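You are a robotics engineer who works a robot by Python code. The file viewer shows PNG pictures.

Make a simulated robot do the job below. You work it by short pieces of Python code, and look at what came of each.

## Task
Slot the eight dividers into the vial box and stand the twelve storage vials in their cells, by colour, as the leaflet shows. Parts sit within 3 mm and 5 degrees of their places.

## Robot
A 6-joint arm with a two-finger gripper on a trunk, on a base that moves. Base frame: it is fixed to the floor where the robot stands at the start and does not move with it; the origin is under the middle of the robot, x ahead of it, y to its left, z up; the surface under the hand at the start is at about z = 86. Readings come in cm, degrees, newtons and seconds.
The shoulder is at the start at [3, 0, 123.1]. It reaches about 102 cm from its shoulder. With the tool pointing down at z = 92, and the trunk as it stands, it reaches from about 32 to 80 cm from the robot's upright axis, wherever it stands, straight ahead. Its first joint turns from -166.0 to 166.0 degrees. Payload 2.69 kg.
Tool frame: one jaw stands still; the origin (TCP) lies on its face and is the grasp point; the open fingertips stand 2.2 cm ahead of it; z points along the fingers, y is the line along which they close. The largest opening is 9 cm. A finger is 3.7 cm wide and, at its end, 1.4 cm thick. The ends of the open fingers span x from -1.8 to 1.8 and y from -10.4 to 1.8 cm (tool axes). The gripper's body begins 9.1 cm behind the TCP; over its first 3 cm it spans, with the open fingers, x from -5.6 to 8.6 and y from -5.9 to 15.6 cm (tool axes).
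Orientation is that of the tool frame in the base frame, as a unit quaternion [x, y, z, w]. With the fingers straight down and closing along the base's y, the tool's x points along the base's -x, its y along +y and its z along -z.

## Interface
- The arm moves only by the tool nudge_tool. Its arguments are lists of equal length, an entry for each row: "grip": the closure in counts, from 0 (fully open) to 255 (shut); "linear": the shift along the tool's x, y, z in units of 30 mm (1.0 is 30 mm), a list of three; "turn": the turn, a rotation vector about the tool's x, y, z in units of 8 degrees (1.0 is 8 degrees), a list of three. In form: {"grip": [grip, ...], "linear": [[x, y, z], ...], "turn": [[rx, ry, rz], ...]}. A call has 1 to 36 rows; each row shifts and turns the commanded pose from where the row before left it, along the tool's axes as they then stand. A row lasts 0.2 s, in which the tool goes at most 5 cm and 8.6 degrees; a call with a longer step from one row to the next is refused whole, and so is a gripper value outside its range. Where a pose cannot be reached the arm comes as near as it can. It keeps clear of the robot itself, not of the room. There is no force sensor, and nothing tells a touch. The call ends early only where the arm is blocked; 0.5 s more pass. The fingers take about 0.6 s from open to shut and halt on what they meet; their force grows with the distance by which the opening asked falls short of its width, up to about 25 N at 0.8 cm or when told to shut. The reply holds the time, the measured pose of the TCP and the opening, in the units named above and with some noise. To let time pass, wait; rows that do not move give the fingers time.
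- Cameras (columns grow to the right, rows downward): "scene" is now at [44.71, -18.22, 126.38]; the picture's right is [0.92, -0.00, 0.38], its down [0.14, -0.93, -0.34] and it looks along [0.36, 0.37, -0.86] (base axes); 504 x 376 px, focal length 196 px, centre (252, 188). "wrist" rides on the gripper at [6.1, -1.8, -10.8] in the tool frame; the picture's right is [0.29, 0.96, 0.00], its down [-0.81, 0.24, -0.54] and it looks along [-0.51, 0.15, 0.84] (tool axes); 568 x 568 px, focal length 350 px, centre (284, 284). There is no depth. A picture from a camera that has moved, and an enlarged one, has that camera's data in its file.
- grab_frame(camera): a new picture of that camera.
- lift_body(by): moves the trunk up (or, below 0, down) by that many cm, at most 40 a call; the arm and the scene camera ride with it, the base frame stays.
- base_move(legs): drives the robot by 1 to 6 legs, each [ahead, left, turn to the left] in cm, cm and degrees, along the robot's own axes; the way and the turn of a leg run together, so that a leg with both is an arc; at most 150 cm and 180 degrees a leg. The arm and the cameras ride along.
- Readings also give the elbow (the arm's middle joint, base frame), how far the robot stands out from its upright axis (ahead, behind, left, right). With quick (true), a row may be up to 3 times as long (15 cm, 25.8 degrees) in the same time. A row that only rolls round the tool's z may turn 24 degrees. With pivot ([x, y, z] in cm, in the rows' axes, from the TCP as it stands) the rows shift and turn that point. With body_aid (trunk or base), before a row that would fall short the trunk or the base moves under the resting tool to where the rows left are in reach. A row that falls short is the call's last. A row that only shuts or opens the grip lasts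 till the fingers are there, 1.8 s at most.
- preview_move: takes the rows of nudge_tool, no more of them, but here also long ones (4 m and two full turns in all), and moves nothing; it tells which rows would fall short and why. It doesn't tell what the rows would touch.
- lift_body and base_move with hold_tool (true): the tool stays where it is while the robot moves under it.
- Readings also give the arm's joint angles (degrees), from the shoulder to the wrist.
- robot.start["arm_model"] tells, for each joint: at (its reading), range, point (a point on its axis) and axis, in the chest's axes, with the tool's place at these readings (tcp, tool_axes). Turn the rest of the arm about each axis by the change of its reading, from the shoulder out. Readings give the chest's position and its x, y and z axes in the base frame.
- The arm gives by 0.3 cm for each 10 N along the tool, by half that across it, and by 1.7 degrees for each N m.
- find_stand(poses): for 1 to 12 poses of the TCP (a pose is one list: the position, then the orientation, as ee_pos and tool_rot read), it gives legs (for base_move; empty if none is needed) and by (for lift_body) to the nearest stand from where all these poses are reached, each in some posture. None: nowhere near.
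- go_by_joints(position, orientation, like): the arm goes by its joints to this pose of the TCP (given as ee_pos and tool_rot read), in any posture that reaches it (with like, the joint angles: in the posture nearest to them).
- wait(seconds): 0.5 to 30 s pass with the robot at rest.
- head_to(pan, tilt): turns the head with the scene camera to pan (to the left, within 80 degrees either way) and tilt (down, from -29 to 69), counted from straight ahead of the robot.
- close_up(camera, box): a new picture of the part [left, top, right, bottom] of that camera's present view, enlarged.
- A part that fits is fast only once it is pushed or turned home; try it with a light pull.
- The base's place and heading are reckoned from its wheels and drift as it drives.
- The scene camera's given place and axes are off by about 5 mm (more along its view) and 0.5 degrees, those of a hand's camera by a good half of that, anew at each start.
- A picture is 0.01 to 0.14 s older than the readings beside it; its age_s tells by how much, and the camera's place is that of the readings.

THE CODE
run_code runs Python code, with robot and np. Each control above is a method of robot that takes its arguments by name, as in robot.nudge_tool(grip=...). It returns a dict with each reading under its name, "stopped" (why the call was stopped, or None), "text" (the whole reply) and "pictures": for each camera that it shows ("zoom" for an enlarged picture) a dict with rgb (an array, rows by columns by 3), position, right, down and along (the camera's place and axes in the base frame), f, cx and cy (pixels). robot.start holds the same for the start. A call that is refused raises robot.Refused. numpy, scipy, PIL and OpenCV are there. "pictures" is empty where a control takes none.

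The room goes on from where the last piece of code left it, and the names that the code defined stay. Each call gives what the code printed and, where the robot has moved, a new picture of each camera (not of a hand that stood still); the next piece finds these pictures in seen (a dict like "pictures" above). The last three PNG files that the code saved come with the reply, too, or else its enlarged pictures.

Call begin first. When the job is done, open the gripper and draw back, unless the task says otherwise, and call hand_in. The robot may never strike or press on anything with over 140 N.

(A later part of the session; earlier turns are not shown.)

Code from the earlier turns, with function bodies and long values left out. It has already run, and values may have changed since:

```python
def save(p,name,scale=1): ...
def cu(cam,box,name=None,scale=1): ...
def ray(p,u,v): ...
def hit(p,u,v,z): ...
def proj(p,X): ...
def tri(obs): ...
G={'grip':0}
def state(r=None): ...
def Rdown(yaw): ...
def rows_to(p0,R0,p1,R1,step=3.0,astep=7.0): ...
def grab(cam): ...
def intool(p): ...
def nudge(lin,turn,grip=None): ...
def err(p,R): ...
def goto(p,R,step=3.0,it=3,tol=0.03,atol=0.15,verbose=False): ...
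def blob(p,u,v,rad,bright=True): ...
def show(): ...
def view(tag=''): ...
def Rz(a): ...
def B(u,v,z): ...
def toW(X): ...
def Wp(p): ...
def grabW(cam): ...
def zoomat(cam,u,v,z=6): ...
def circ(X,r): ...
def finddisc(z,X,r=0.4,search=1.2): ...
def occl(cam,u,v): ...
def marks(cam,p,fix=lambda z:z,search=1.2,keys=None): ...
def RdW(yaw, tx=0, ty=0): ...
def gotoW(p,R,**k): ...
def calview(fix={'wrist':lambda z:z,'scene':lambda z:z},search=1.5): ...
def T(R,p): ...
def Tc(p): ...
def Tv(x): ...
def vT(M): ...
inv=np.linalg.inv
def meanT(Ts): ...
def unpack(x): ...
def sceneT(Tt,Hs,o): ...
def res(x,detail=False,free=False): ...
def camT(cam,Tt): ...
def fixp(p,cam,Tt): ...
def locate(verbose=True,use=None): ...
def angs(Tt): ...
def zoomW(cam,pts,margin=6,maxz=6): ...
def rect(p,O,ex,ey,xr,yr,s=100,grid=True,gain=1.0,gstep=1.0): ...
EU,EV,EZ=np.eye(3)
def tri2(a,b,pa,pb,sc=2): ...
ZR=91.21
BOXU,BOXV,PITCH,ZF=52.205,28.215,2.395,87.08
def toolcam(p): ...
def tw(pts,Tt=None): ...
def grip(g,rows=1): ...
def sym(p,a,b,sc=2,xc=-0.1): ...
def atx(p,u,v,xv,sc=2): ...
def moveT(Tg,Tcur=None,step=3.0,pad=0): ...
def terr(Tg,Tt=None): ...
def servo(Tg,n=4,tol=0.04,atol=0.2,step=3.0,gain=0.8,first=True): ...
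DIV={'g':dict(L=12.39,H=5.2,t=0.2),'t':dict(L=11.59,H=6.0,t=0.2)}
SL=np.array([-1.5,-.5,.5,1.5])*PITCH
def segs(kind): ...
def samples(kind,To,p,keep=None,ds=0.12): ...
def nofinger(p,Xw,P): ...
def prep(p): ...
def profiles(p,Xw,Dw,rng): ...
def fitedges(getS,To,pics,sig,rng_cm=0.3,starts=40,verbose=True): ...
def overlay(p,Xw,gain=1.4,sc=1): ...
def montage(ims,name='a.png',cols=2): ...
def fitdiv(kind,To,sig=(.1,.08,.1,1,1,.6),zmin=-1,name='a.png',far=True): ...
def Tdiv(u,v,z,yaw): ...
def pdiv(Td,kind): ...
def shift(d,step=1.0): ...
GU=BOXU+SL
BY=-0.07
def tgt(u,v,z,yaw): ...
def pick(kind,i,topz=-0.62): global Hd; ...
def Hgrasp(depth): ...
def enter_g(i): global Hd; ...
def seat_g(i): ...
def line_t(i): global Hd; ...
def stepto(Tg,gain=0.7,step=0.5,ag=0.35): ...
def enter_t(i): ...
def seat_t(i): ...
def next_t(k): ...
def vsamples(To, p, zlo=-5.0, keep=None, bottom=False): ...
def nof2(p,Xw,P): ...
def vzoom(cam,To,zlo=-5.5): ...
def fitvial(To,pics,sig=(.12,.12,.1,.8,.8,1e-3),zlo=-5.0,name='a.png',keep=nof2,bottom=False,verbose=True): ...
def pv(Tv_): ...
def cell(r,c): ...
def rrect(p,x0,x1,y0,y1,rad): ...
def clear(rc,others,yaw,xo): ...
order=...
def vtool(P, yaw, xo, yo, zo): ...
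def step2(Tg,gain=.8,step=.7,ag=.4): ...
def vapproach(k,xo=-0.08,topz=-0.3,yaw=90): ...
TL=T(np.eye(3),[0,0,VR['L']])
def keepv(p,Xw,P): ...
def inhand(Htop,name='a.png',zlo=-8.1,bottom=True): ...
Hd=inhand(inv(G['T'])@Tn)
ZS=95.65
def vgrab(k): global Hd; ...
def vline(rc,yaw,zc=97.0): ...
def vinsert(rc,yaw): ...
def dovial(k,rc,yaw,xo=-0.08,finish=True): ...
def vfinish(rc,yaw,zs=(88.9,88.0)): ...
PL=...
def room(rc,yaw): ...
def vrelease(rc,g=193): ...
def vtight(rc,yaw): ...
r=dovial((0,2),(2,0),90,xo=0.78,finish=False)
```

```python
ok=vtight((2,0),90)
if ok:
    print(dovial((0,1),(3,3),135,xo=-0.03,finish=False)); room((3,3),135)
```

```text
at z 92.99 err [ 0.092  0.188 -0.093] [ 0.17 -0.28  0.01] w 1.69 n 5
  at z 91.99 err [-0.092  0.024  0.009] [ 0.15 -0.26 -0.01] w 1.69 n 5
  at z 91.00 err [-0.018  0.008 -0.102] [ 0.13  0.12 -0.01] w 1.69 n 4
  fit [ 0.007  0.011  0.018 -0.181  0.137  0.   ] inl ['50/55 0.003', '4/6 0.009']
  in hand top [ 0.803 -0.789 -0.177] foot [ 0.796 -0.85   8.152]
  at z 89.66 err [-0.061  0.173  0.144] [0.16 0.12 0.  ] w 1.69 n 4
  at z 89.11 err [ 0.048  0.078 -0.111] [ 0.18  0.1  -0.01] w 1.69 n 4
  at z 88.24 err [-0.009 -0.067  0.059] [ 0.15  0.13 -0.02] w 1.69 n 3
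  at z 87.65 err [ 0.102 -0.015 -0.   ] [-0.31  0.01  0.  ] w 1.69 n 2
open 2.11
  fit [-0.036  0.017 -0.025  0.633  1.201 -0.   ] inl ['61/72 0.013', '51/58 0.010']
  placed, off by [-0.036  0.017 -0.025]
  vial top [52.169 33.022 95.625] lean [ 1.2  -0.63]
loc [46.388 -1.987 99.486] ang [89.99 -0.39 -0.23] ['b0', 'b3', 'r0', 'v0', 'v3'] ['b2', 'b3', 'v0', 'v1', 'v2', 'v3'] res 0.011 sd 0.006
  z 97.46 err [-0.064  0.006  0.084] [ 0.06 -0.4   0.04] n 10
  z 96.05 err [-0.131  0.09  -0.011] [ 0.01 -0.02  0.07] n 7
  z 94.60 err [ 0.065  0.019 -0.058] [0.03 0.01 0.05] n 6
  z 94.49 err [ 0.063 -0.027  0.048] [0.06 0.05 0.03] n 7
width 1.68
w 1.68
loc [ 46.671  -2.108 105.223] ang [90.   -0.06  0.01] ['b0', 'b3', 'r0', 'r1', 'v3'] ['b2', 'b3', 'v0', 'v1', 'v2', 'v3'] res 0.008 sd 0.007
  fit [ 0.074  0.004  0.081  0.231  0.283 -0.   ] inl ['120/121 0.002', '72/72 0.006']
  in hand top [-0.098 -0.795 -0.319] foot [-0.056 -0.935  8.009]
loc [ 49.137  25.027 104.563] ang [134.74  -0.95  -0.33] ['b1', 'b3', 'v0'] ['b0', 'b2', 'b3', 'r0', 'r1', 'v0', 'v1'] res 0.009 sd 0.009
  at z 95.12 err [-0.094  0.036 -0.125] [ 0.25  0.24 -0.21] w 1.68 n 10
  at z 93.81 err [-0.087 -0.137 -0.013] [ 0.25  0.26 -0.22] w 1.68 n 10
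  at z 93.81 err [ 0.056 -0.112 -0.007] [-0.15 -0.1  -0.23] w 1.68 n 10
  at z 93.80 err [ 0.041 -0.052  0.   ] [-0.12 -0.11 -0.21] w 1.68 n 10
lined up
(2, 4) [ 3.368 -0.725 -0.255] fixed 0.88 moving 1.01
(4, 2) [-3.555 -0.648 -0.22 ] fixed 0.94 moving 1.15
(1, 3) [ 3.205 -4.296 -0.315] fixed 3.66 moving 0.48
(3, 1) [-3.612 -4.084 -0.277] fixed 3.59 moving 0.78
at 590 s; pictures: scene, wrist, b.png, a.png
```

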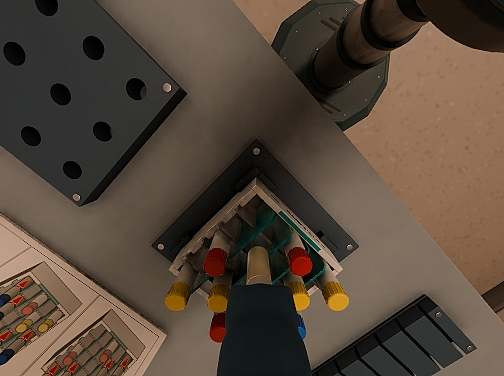

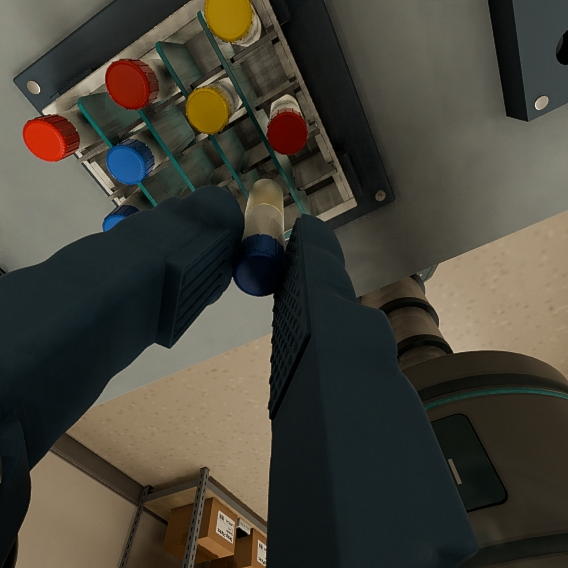

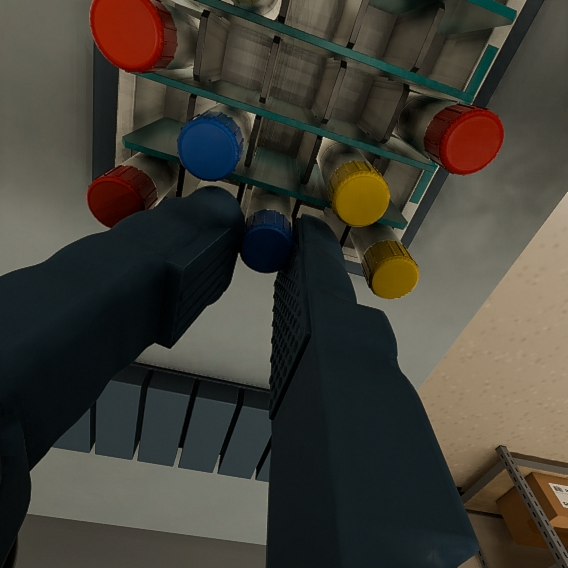

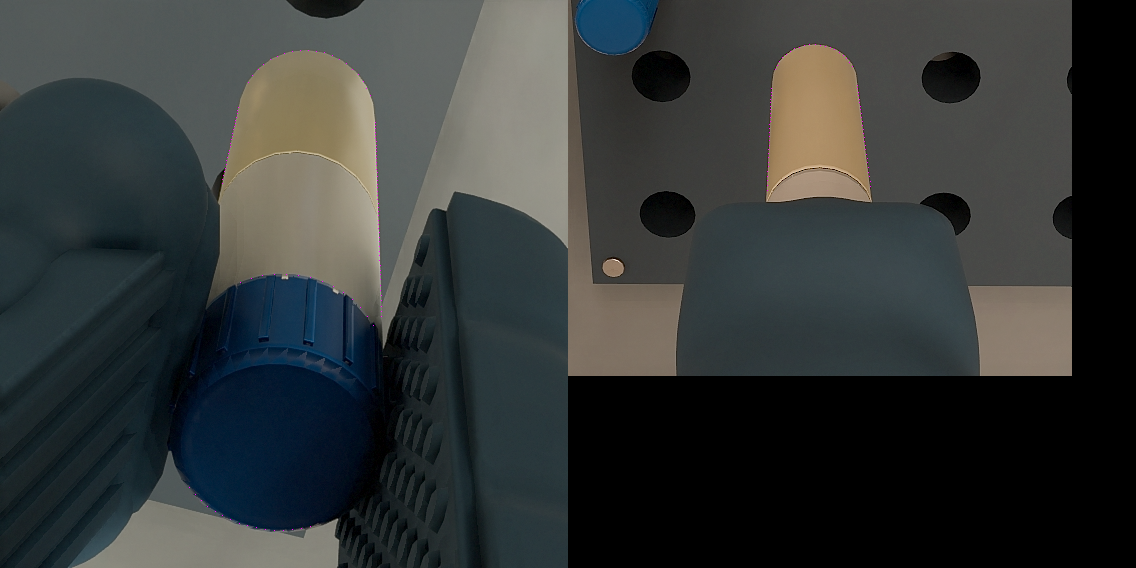

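```python
ok=vtight((3,3),135)
if ok:
    print(dovial((0,0),(4,4),45,xo=-0.2,finish=False)); room((4,4),45)
```

```text
at z 93.00 err [-0.108  0.066 -0.105] [-0.15 -0.2   0.33] w 1.68 n 10
  at z 92.04 err [-0.004  0.04  -0.04 ] [0.17 0.12 0.27] w 1.68 n 10
  at z 90.85 err [-0.184  0.04   0.049] [ 0.13 -0.04 -0.19] w 1.68 n 7
  fit [ 0.077  0.013 -0.087  0.027  1.036 -0.   ] inl ['53/54 0.005', '2/2 0.003']
  in hand top [-0.174 -0.783 -0.231] foot [ 0.018 -0.92   8.095]
  at z 89.71 err [ 0.039 -0.091  0.094] [ 0.16 -0.01 -0.22] w 1.68 n 7
  at z 89.05 err [ 0.079  0.009 -0.046] [ 0.16 -0.09  0.22] w 1.68 n 7
  at z 88.36 err [-0.062  0.094 -0.058] [ 0.13 -0.09  0.27] w 1.68 n 7
  at z 87.69 err [ 0.007 -0.037 -0.04 ] [-0.07  0.06 -0.03] w 1.68 n 7
open 2.08
  fit [-0.011  0.008 -0.009 -0.309  0.352 -0.   ] inl ['61/72 0.011', '40/47 0.007']
  placed, off by [-0.011  0.008 -0.009]
  vial top [49.799 25.828 95.641] lean [0.35 0.31]
loc [46.255 -7.177 99.519] ang [89.68 -0.33 -0.14] ['b0', 'b3', 'v0', 'v2', 'v3'] ['b2', 'v0', 'v1', 'v3'] res 0.007 sd 0.006
  z 97.38 err [-0.095 -0.035  0.163] [-0.09 -0.43  0.29] n 8
  z 96.08 err [-0.08   0.015 -0.04 ] [-0.07  0.06 -0.24] n 7
  z 94.65 err [ 0.117  0.053 -0.112] [-0.12  0.09 -0.2 ] n 5
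  z 94.44 err [-0.005 -0.005  0.098] [ 0.38 -0.01  0.34] n 6
width 1.68
w 1.68
loc [ 46.581  -7.158 104.978] ang [89.71 -0.15  0.3 ] ['b0', 'b3', 'r0', 'r1', 'v0', 'v2', 'v3'] ['b2', 'b3', 'v0', 'v1', 'v3'] res 0.009 sd 0.007
  fit [ 0.05   0.008  0.015  0.634 -0.019 -0.   ] inl ['118/120 0.002', '73/73 0.006']
  in hand top [-0.295 -0.792 -0.28 ] foot [-0.297 -0.874  8.05 ]
loc [ 46.71   23.71  105.017] ang [45.38 -0.39  0.11] ['b0', 'b2', 'b3', 'r0', 'r1'] ['b0', 'b1', 'b3', 'v0', 'v3'] res 0.006 sd 0.007
  at z 95.16 err [ 0.018  0.016 -0.159] [-0.16  0.35  0.08] w 1.68 n 10
  at z 93.83 err [ 0.14   0.07  -0.026] [ 0.18 -0.04  0.06] w 1.68 n 10
  at z 93.81 err [ 0.086  0.02  -0.008] [ 0.18 -0.    0.06] w 1.68 n 10
  at z 93.79 err [-0.026  0.054  0.011] [0.17 0.   0.08] w 1.68 n 10
lined up
(2, 4) [-3.611 -4.258 -0.235] fixed 3.75 moving 0.80
(4, 2) [-3.533  2.665 -0.167] fixed 1.05 moving 3.82
(3, 3) [-3.679 -0.779 -0.201] fixed 1.11 moving 1.18
at 618 s; pictures: scene, wrist, b.png, a.png
```

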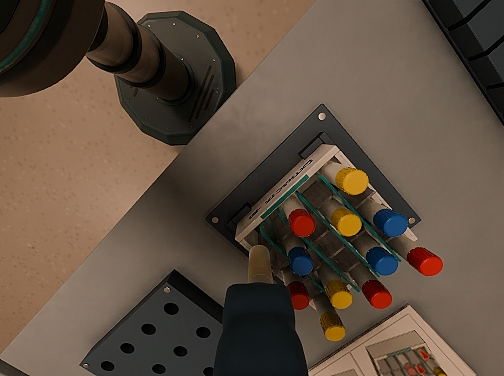

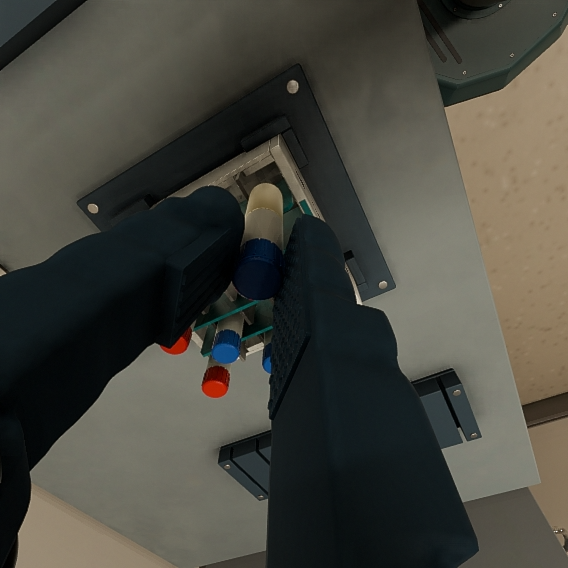

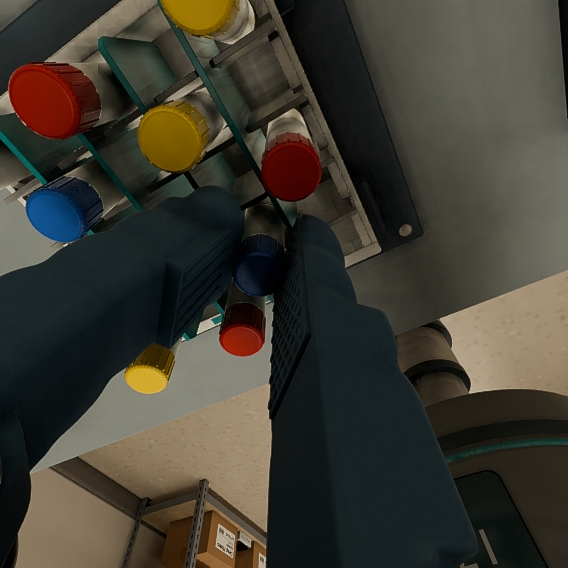

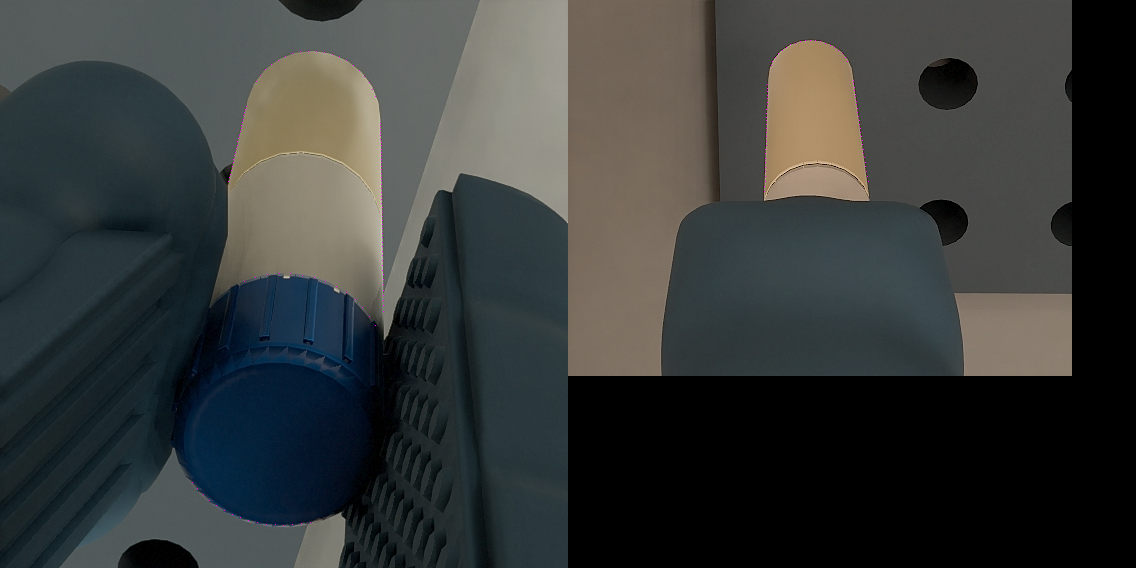

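```python
ok=vinsert((4,4),45)
if ok:
    vrelease((4,4))
    shift([0,0,3],2); grip(0)
    SV=[]
    bx=[[a,b,z] for a in (45.6,58.8) for b in (21.6,34.8) for z in (91.2,95.7)]
    for p,yaw in [((52.2,19,108),0),((61.5,28.2,108),90),((54,36,104),90),((52.2,28,106),0)]:
        moveT(T(RdW(yaw),p),step=2.5); state(); locate()
        SV.append((zoomW('scene',bx,2),zoomW('wrist',bx,2)))
    save(SV[1][0],'a.png',2)
    save(np.rot90(rect(SV[0][0],[0,0,ZS],EU,EV,(45.5,59),(21.5,35),65,gain=1.3,grid=False)).copy(),'b.png')
    save(SV[3][1],'c.png',1.6)
```

```text
at z 92.95 err [-0.046 -0.027 -0.049] [-0.2   0.27  0.08] w 1.68 n 8
  at z 91.96 err [-0.036 -0.105  0.04 ] [-0.17  0.22  0.09] w 1.68 n 8
  at z 90.94 err [ 0.185  0.069 -0.038] [ 0.15 -0.09  0.09] w 1.68 n 8
  fit [ 0.055  0.013 -0.047 -0.109  0.714  0.   ] inl ['52/52 0.006', '4/4 0.002']
  in hand top [-0.349 -0.78  -0.233] foot [-0.248 -0.878  8.096]
  at z 89.52 err [-0.012 -0.052 -0.015] [ 0.15 -0.25  0.08] w 1.68 n 8
  at z 88.16 err [ 0.031 -0.041  0.037] [-0.23  0.01  0.06] w 1.68 n 8
  at z 87.44 err [-0.118 -0.065 -0.044] [-0.16 -0.04  0.12] w 1.68 n 8
open 2.16
  fit [ 0.139  0.026 -0.     0.116  0.16  -0.   ] inl ['64/72 0.009', '38/40 0.004']
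  placed, off by [ 0.139  0.026 -0.   ]
  vial top [47.554 23.451 95.65 ] lean [ 0.16 -0.12]
loc [ 51.972  18.88  108.096] ang [-0.25 -0.04 -0.09] ['b0', 'b2', 'b3', 'v0', 'v1'] ['b0', 'b1', 'b2', 'b3', 'v0', 'v1'] res 0.004 sd 0.012
loc [ 61.649  28.247 107.794] ang [90.03  0.06  0.03] ['b1', 'b2', 'b3'] ['b0', 'b1', 'b2', 'b3', 'r0', 'v0', 'v1'] res 0.010 sd 0.010
loc [ 53.917  36.21  104.162] ang [90.02 -0.31  0.16] ['b0', 'b1'] ['b0', 'b1', 'b3', 'r0', 'r1', 'v0', 'v1'] res 0.007 sd 0.007
loc [ 52.22   27.811 105.837] ang [-0.06 -0.2  -0.1 ] ['b0', 'b2', 'v1'] ['b0', 'b1', 'b2', 'b3', 'v0', 'v1'] res 0.018 sd 0.011
at 641 s; pictures: scene, wrist, a.png, b.png, c.png
```

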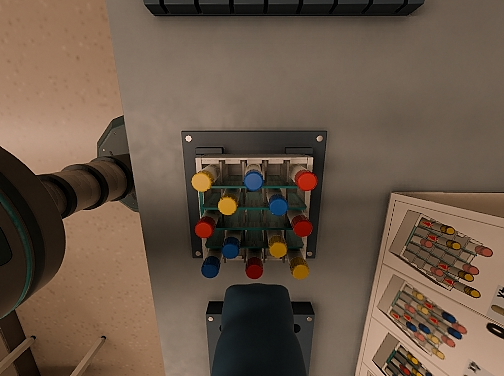

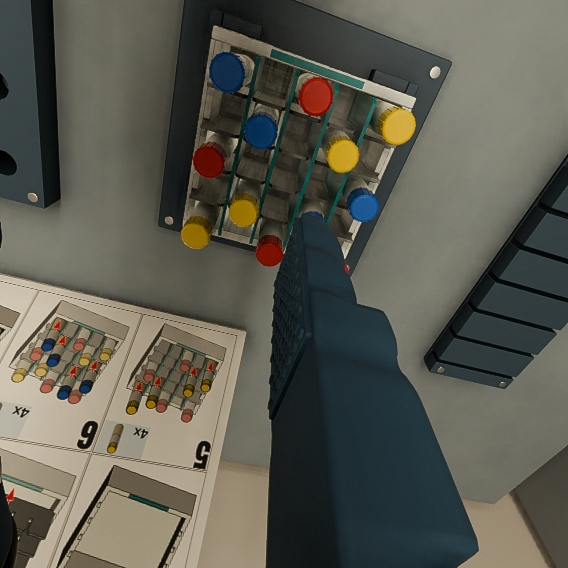

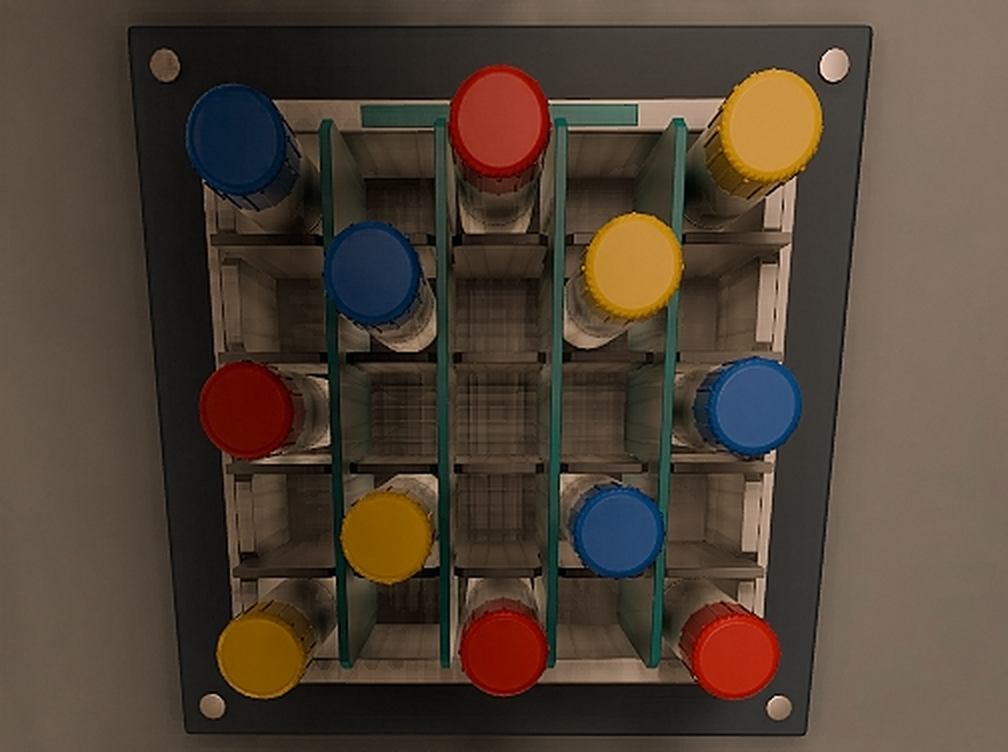

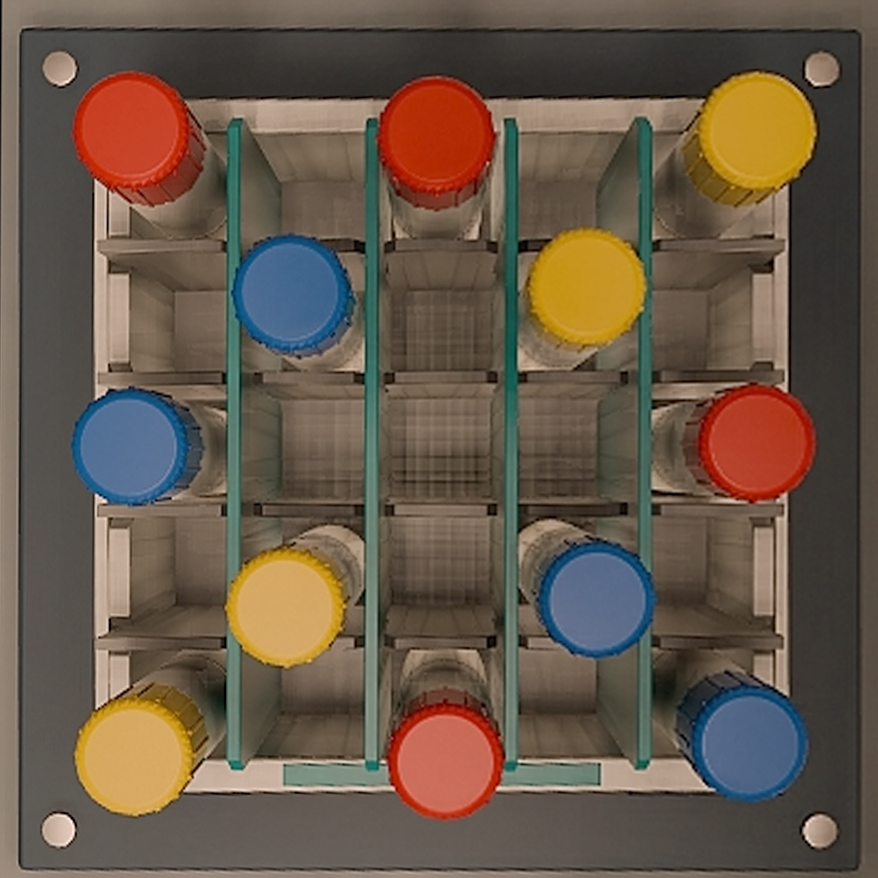

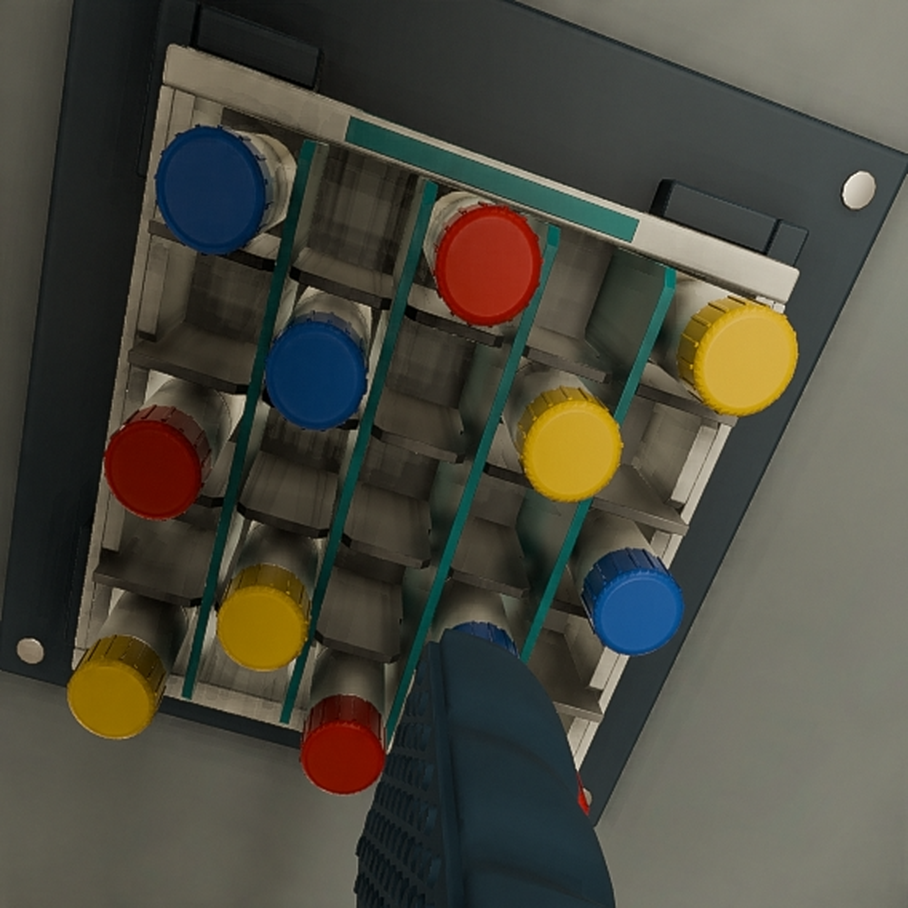

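```python
pics=[p for pr in SV for p in pr]
# box shift, from its label and the rim's outer edges
def bsamp(To,p):
    P=[];Dn=[]
    for a in np.arange(-2.8,2.8,.15):
        for uu in (-6.40,-5.995): P.append([uu,a,.08]);Dn.append([0,1,0])
    for vv in (-2.965,3.015):
        for uu in np.arange(-6.35,-6.03,.03): P.append([uu,vv,.08]);Dn.append([1,0,0])
    P=np.array(P);Dn=np.array(Dn,float);uv=proj(p,tw(P,To));h,w=p['rgb'].shape[:2]
    ok=(uv[:,0]>6)&(uv[:,0]<w-6)&(uv[:,1]>6)&(uv[:,1]<h-6);return P[ok],Dn[ok]
Tb=fitedges(bsamp,T(Rz(BY),[BOXU,BOXV,ZR]),[pics[0],pics[2],pics[7],pics[1]],(.06,.06,.03,.01,.01,.3),rng_cm=.2)
db=Tb[:3,3]-[BOXU,BOXV,ZR];print('box shift',db)
for col,rc in order:
    To=T(np.eye(3),np.r_[cell(*rc),ZS])
    ps=[p for p in pics if len(vsamples(To,p,-2.6,nof2)[0])>20]
    Tn=fitvial(To,ps,zlo=-2.6,name=None,verbose=False)
    d=Tn[:3,3]-To[:3,3]-db*[1,1,0];print(col,rc,'off mm',(d*10).round(1),'|%.1f|'%(np.linalg.norm(d)*10),'lean',np.degrees(Tn[:2,2]).round(1))
def topS(kind):
    def f(To,p):
        P,Dn=samples(kind,To,p,lambda p,Xw,P:nof2(p,Xw,P)&(P[:,2]>DIV[kind]['H']-.7));return P,Dn
    return f
for kind,To in [('g',Tdiv(u,BOXV,87.05,90+BY)) for u in GU]+[('t',Tdiv(BOXU,v,87.05,BY)) for v in BOXV+SL]:
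    Tn=fitedges(topS(kind),To,[pics[0],pics[2],pics[6],pics[7]],(.05,.05,.06,.02,.3,.3),rng_cm=.2,verbose=False)
    H=DIV[kind]['H'];print(kind,'top off mm',((tw([0,0,H],Tn)-tw([0,0,H],To))[0]*10).round(1),'turn',vT(inv(To)@Tn)[4:].round(2))
```

```text
fit [ 0.024 -0.039 -0.001  0.     0.     0.137] inl ['29/98 0.007', '55/98 0.012', '98/98 0.011', '98/98 0.005']
box shift [ 0.024 -0.039 -0.001]
R (0, 0) off mm [ 0.2  0.4 -0.5] |0.7| lean [-0.6 -0.2]
R (0, 2) off mm [-0.5  1.2 -0.4] |1.3| lean [ 0.2 -0.2]
R (2, 4) off mm [-0.4 -0.6 -0.4] |0.8| lean [-0.5 -0.1]
R (4, 2) off mm [-1.6 -0.2 -0. ] |1.7| lean [0.3 0.1]
Y (1, 3) off mm [ 0.   1.7 -0.1] |1.7| lean [ 0.1 -0.2]
Y (0, 4) off mm [ 0.1 -0.6  0.2] |0.7| lean [ 0.2 -0. ]
Y (3, 1) off mm [-1.9  0.6  0.1] |2.0| lean [ 0.  -0.2]
Y (4, 0) off mm [-0.9  0.1  0. ] |0.9| lean [0.3 0. ]
B (1, 1) off mm [-1.  -0.2 -0.1] |1.0| lean [-0.1  0.1]
B (2, 0) off mm [-1.   0.6 -0.2] |1.2| lean [-0.4 -0.6]
B (3, 3) off mm [-0.8  0.1 -0.3] |0.8| lean [-0.2 -0.4]
B (4, 4) off mm [ 1.   0.6 -0.3] |1.2| lean [-0.2 -0.2]
g top off mm [0.3 0.3 0.2] turn [0.15 0.21]
g top off mm [ 0.3  0.1 -0.2] turn [0.15 0.12]
g top off mm [ 0.3 -0.1  0. ] turn [-0.24  0.31]
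g top off mm [ 0.4  0.  -0.5] turn [-0.05  0.22]
t top off mm [ 0.3  0.3 -0.1] turn [-0.02  0.03]
t top off mm [-0.2 -0.3 -0.2] turn [0.05 0.11]
t top off mm [-0.1  0.2 -0.2] turn [0.12 0.05]
t top off mm [ 0.1  0.3 -0.2] turn [-0.08  0.02]
at 641 s; pictures: none, as the robot has not moved
```

```python
moveT(T(RdW(0),[45,17,117]),step=2.5)
r=robot.wait(seconds=2); print(r['ee_pos'],r['width'],r['stopped'])
save(grab('scene'),'a.png',2)
```

```text
[48.17, 1.54, 117.04] 8.94 None
at 644 s; pictures: scene, wrist, a.png
```

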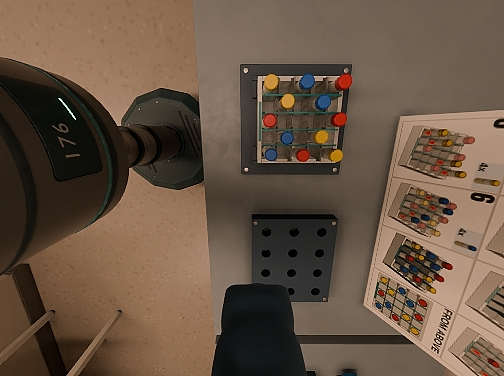

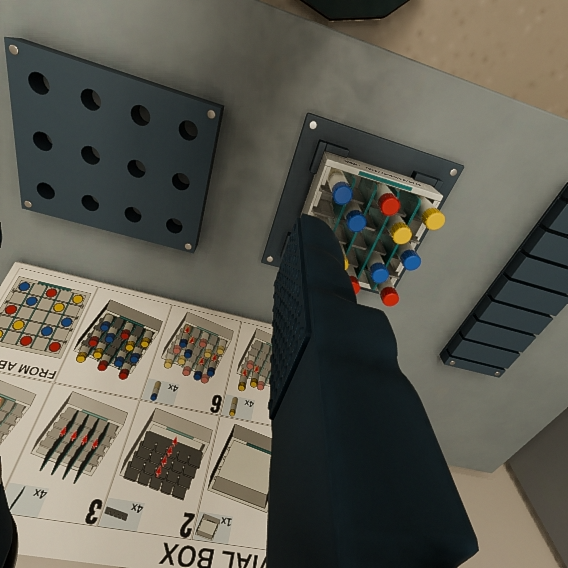

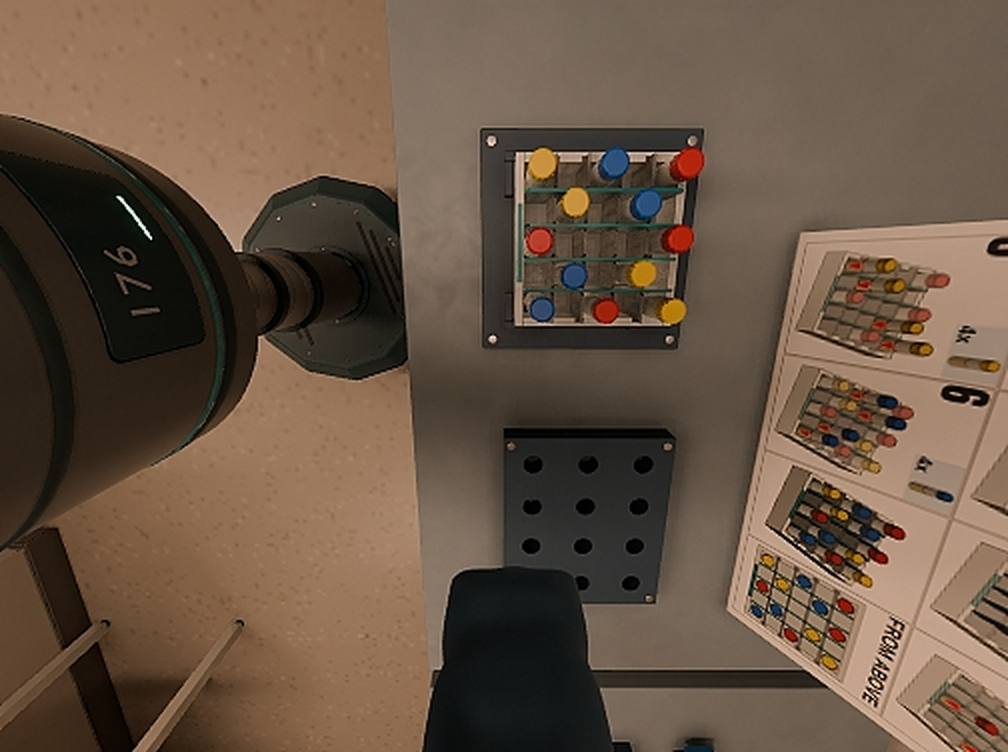

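Request:
hand_in()

```text
Handed in.
```

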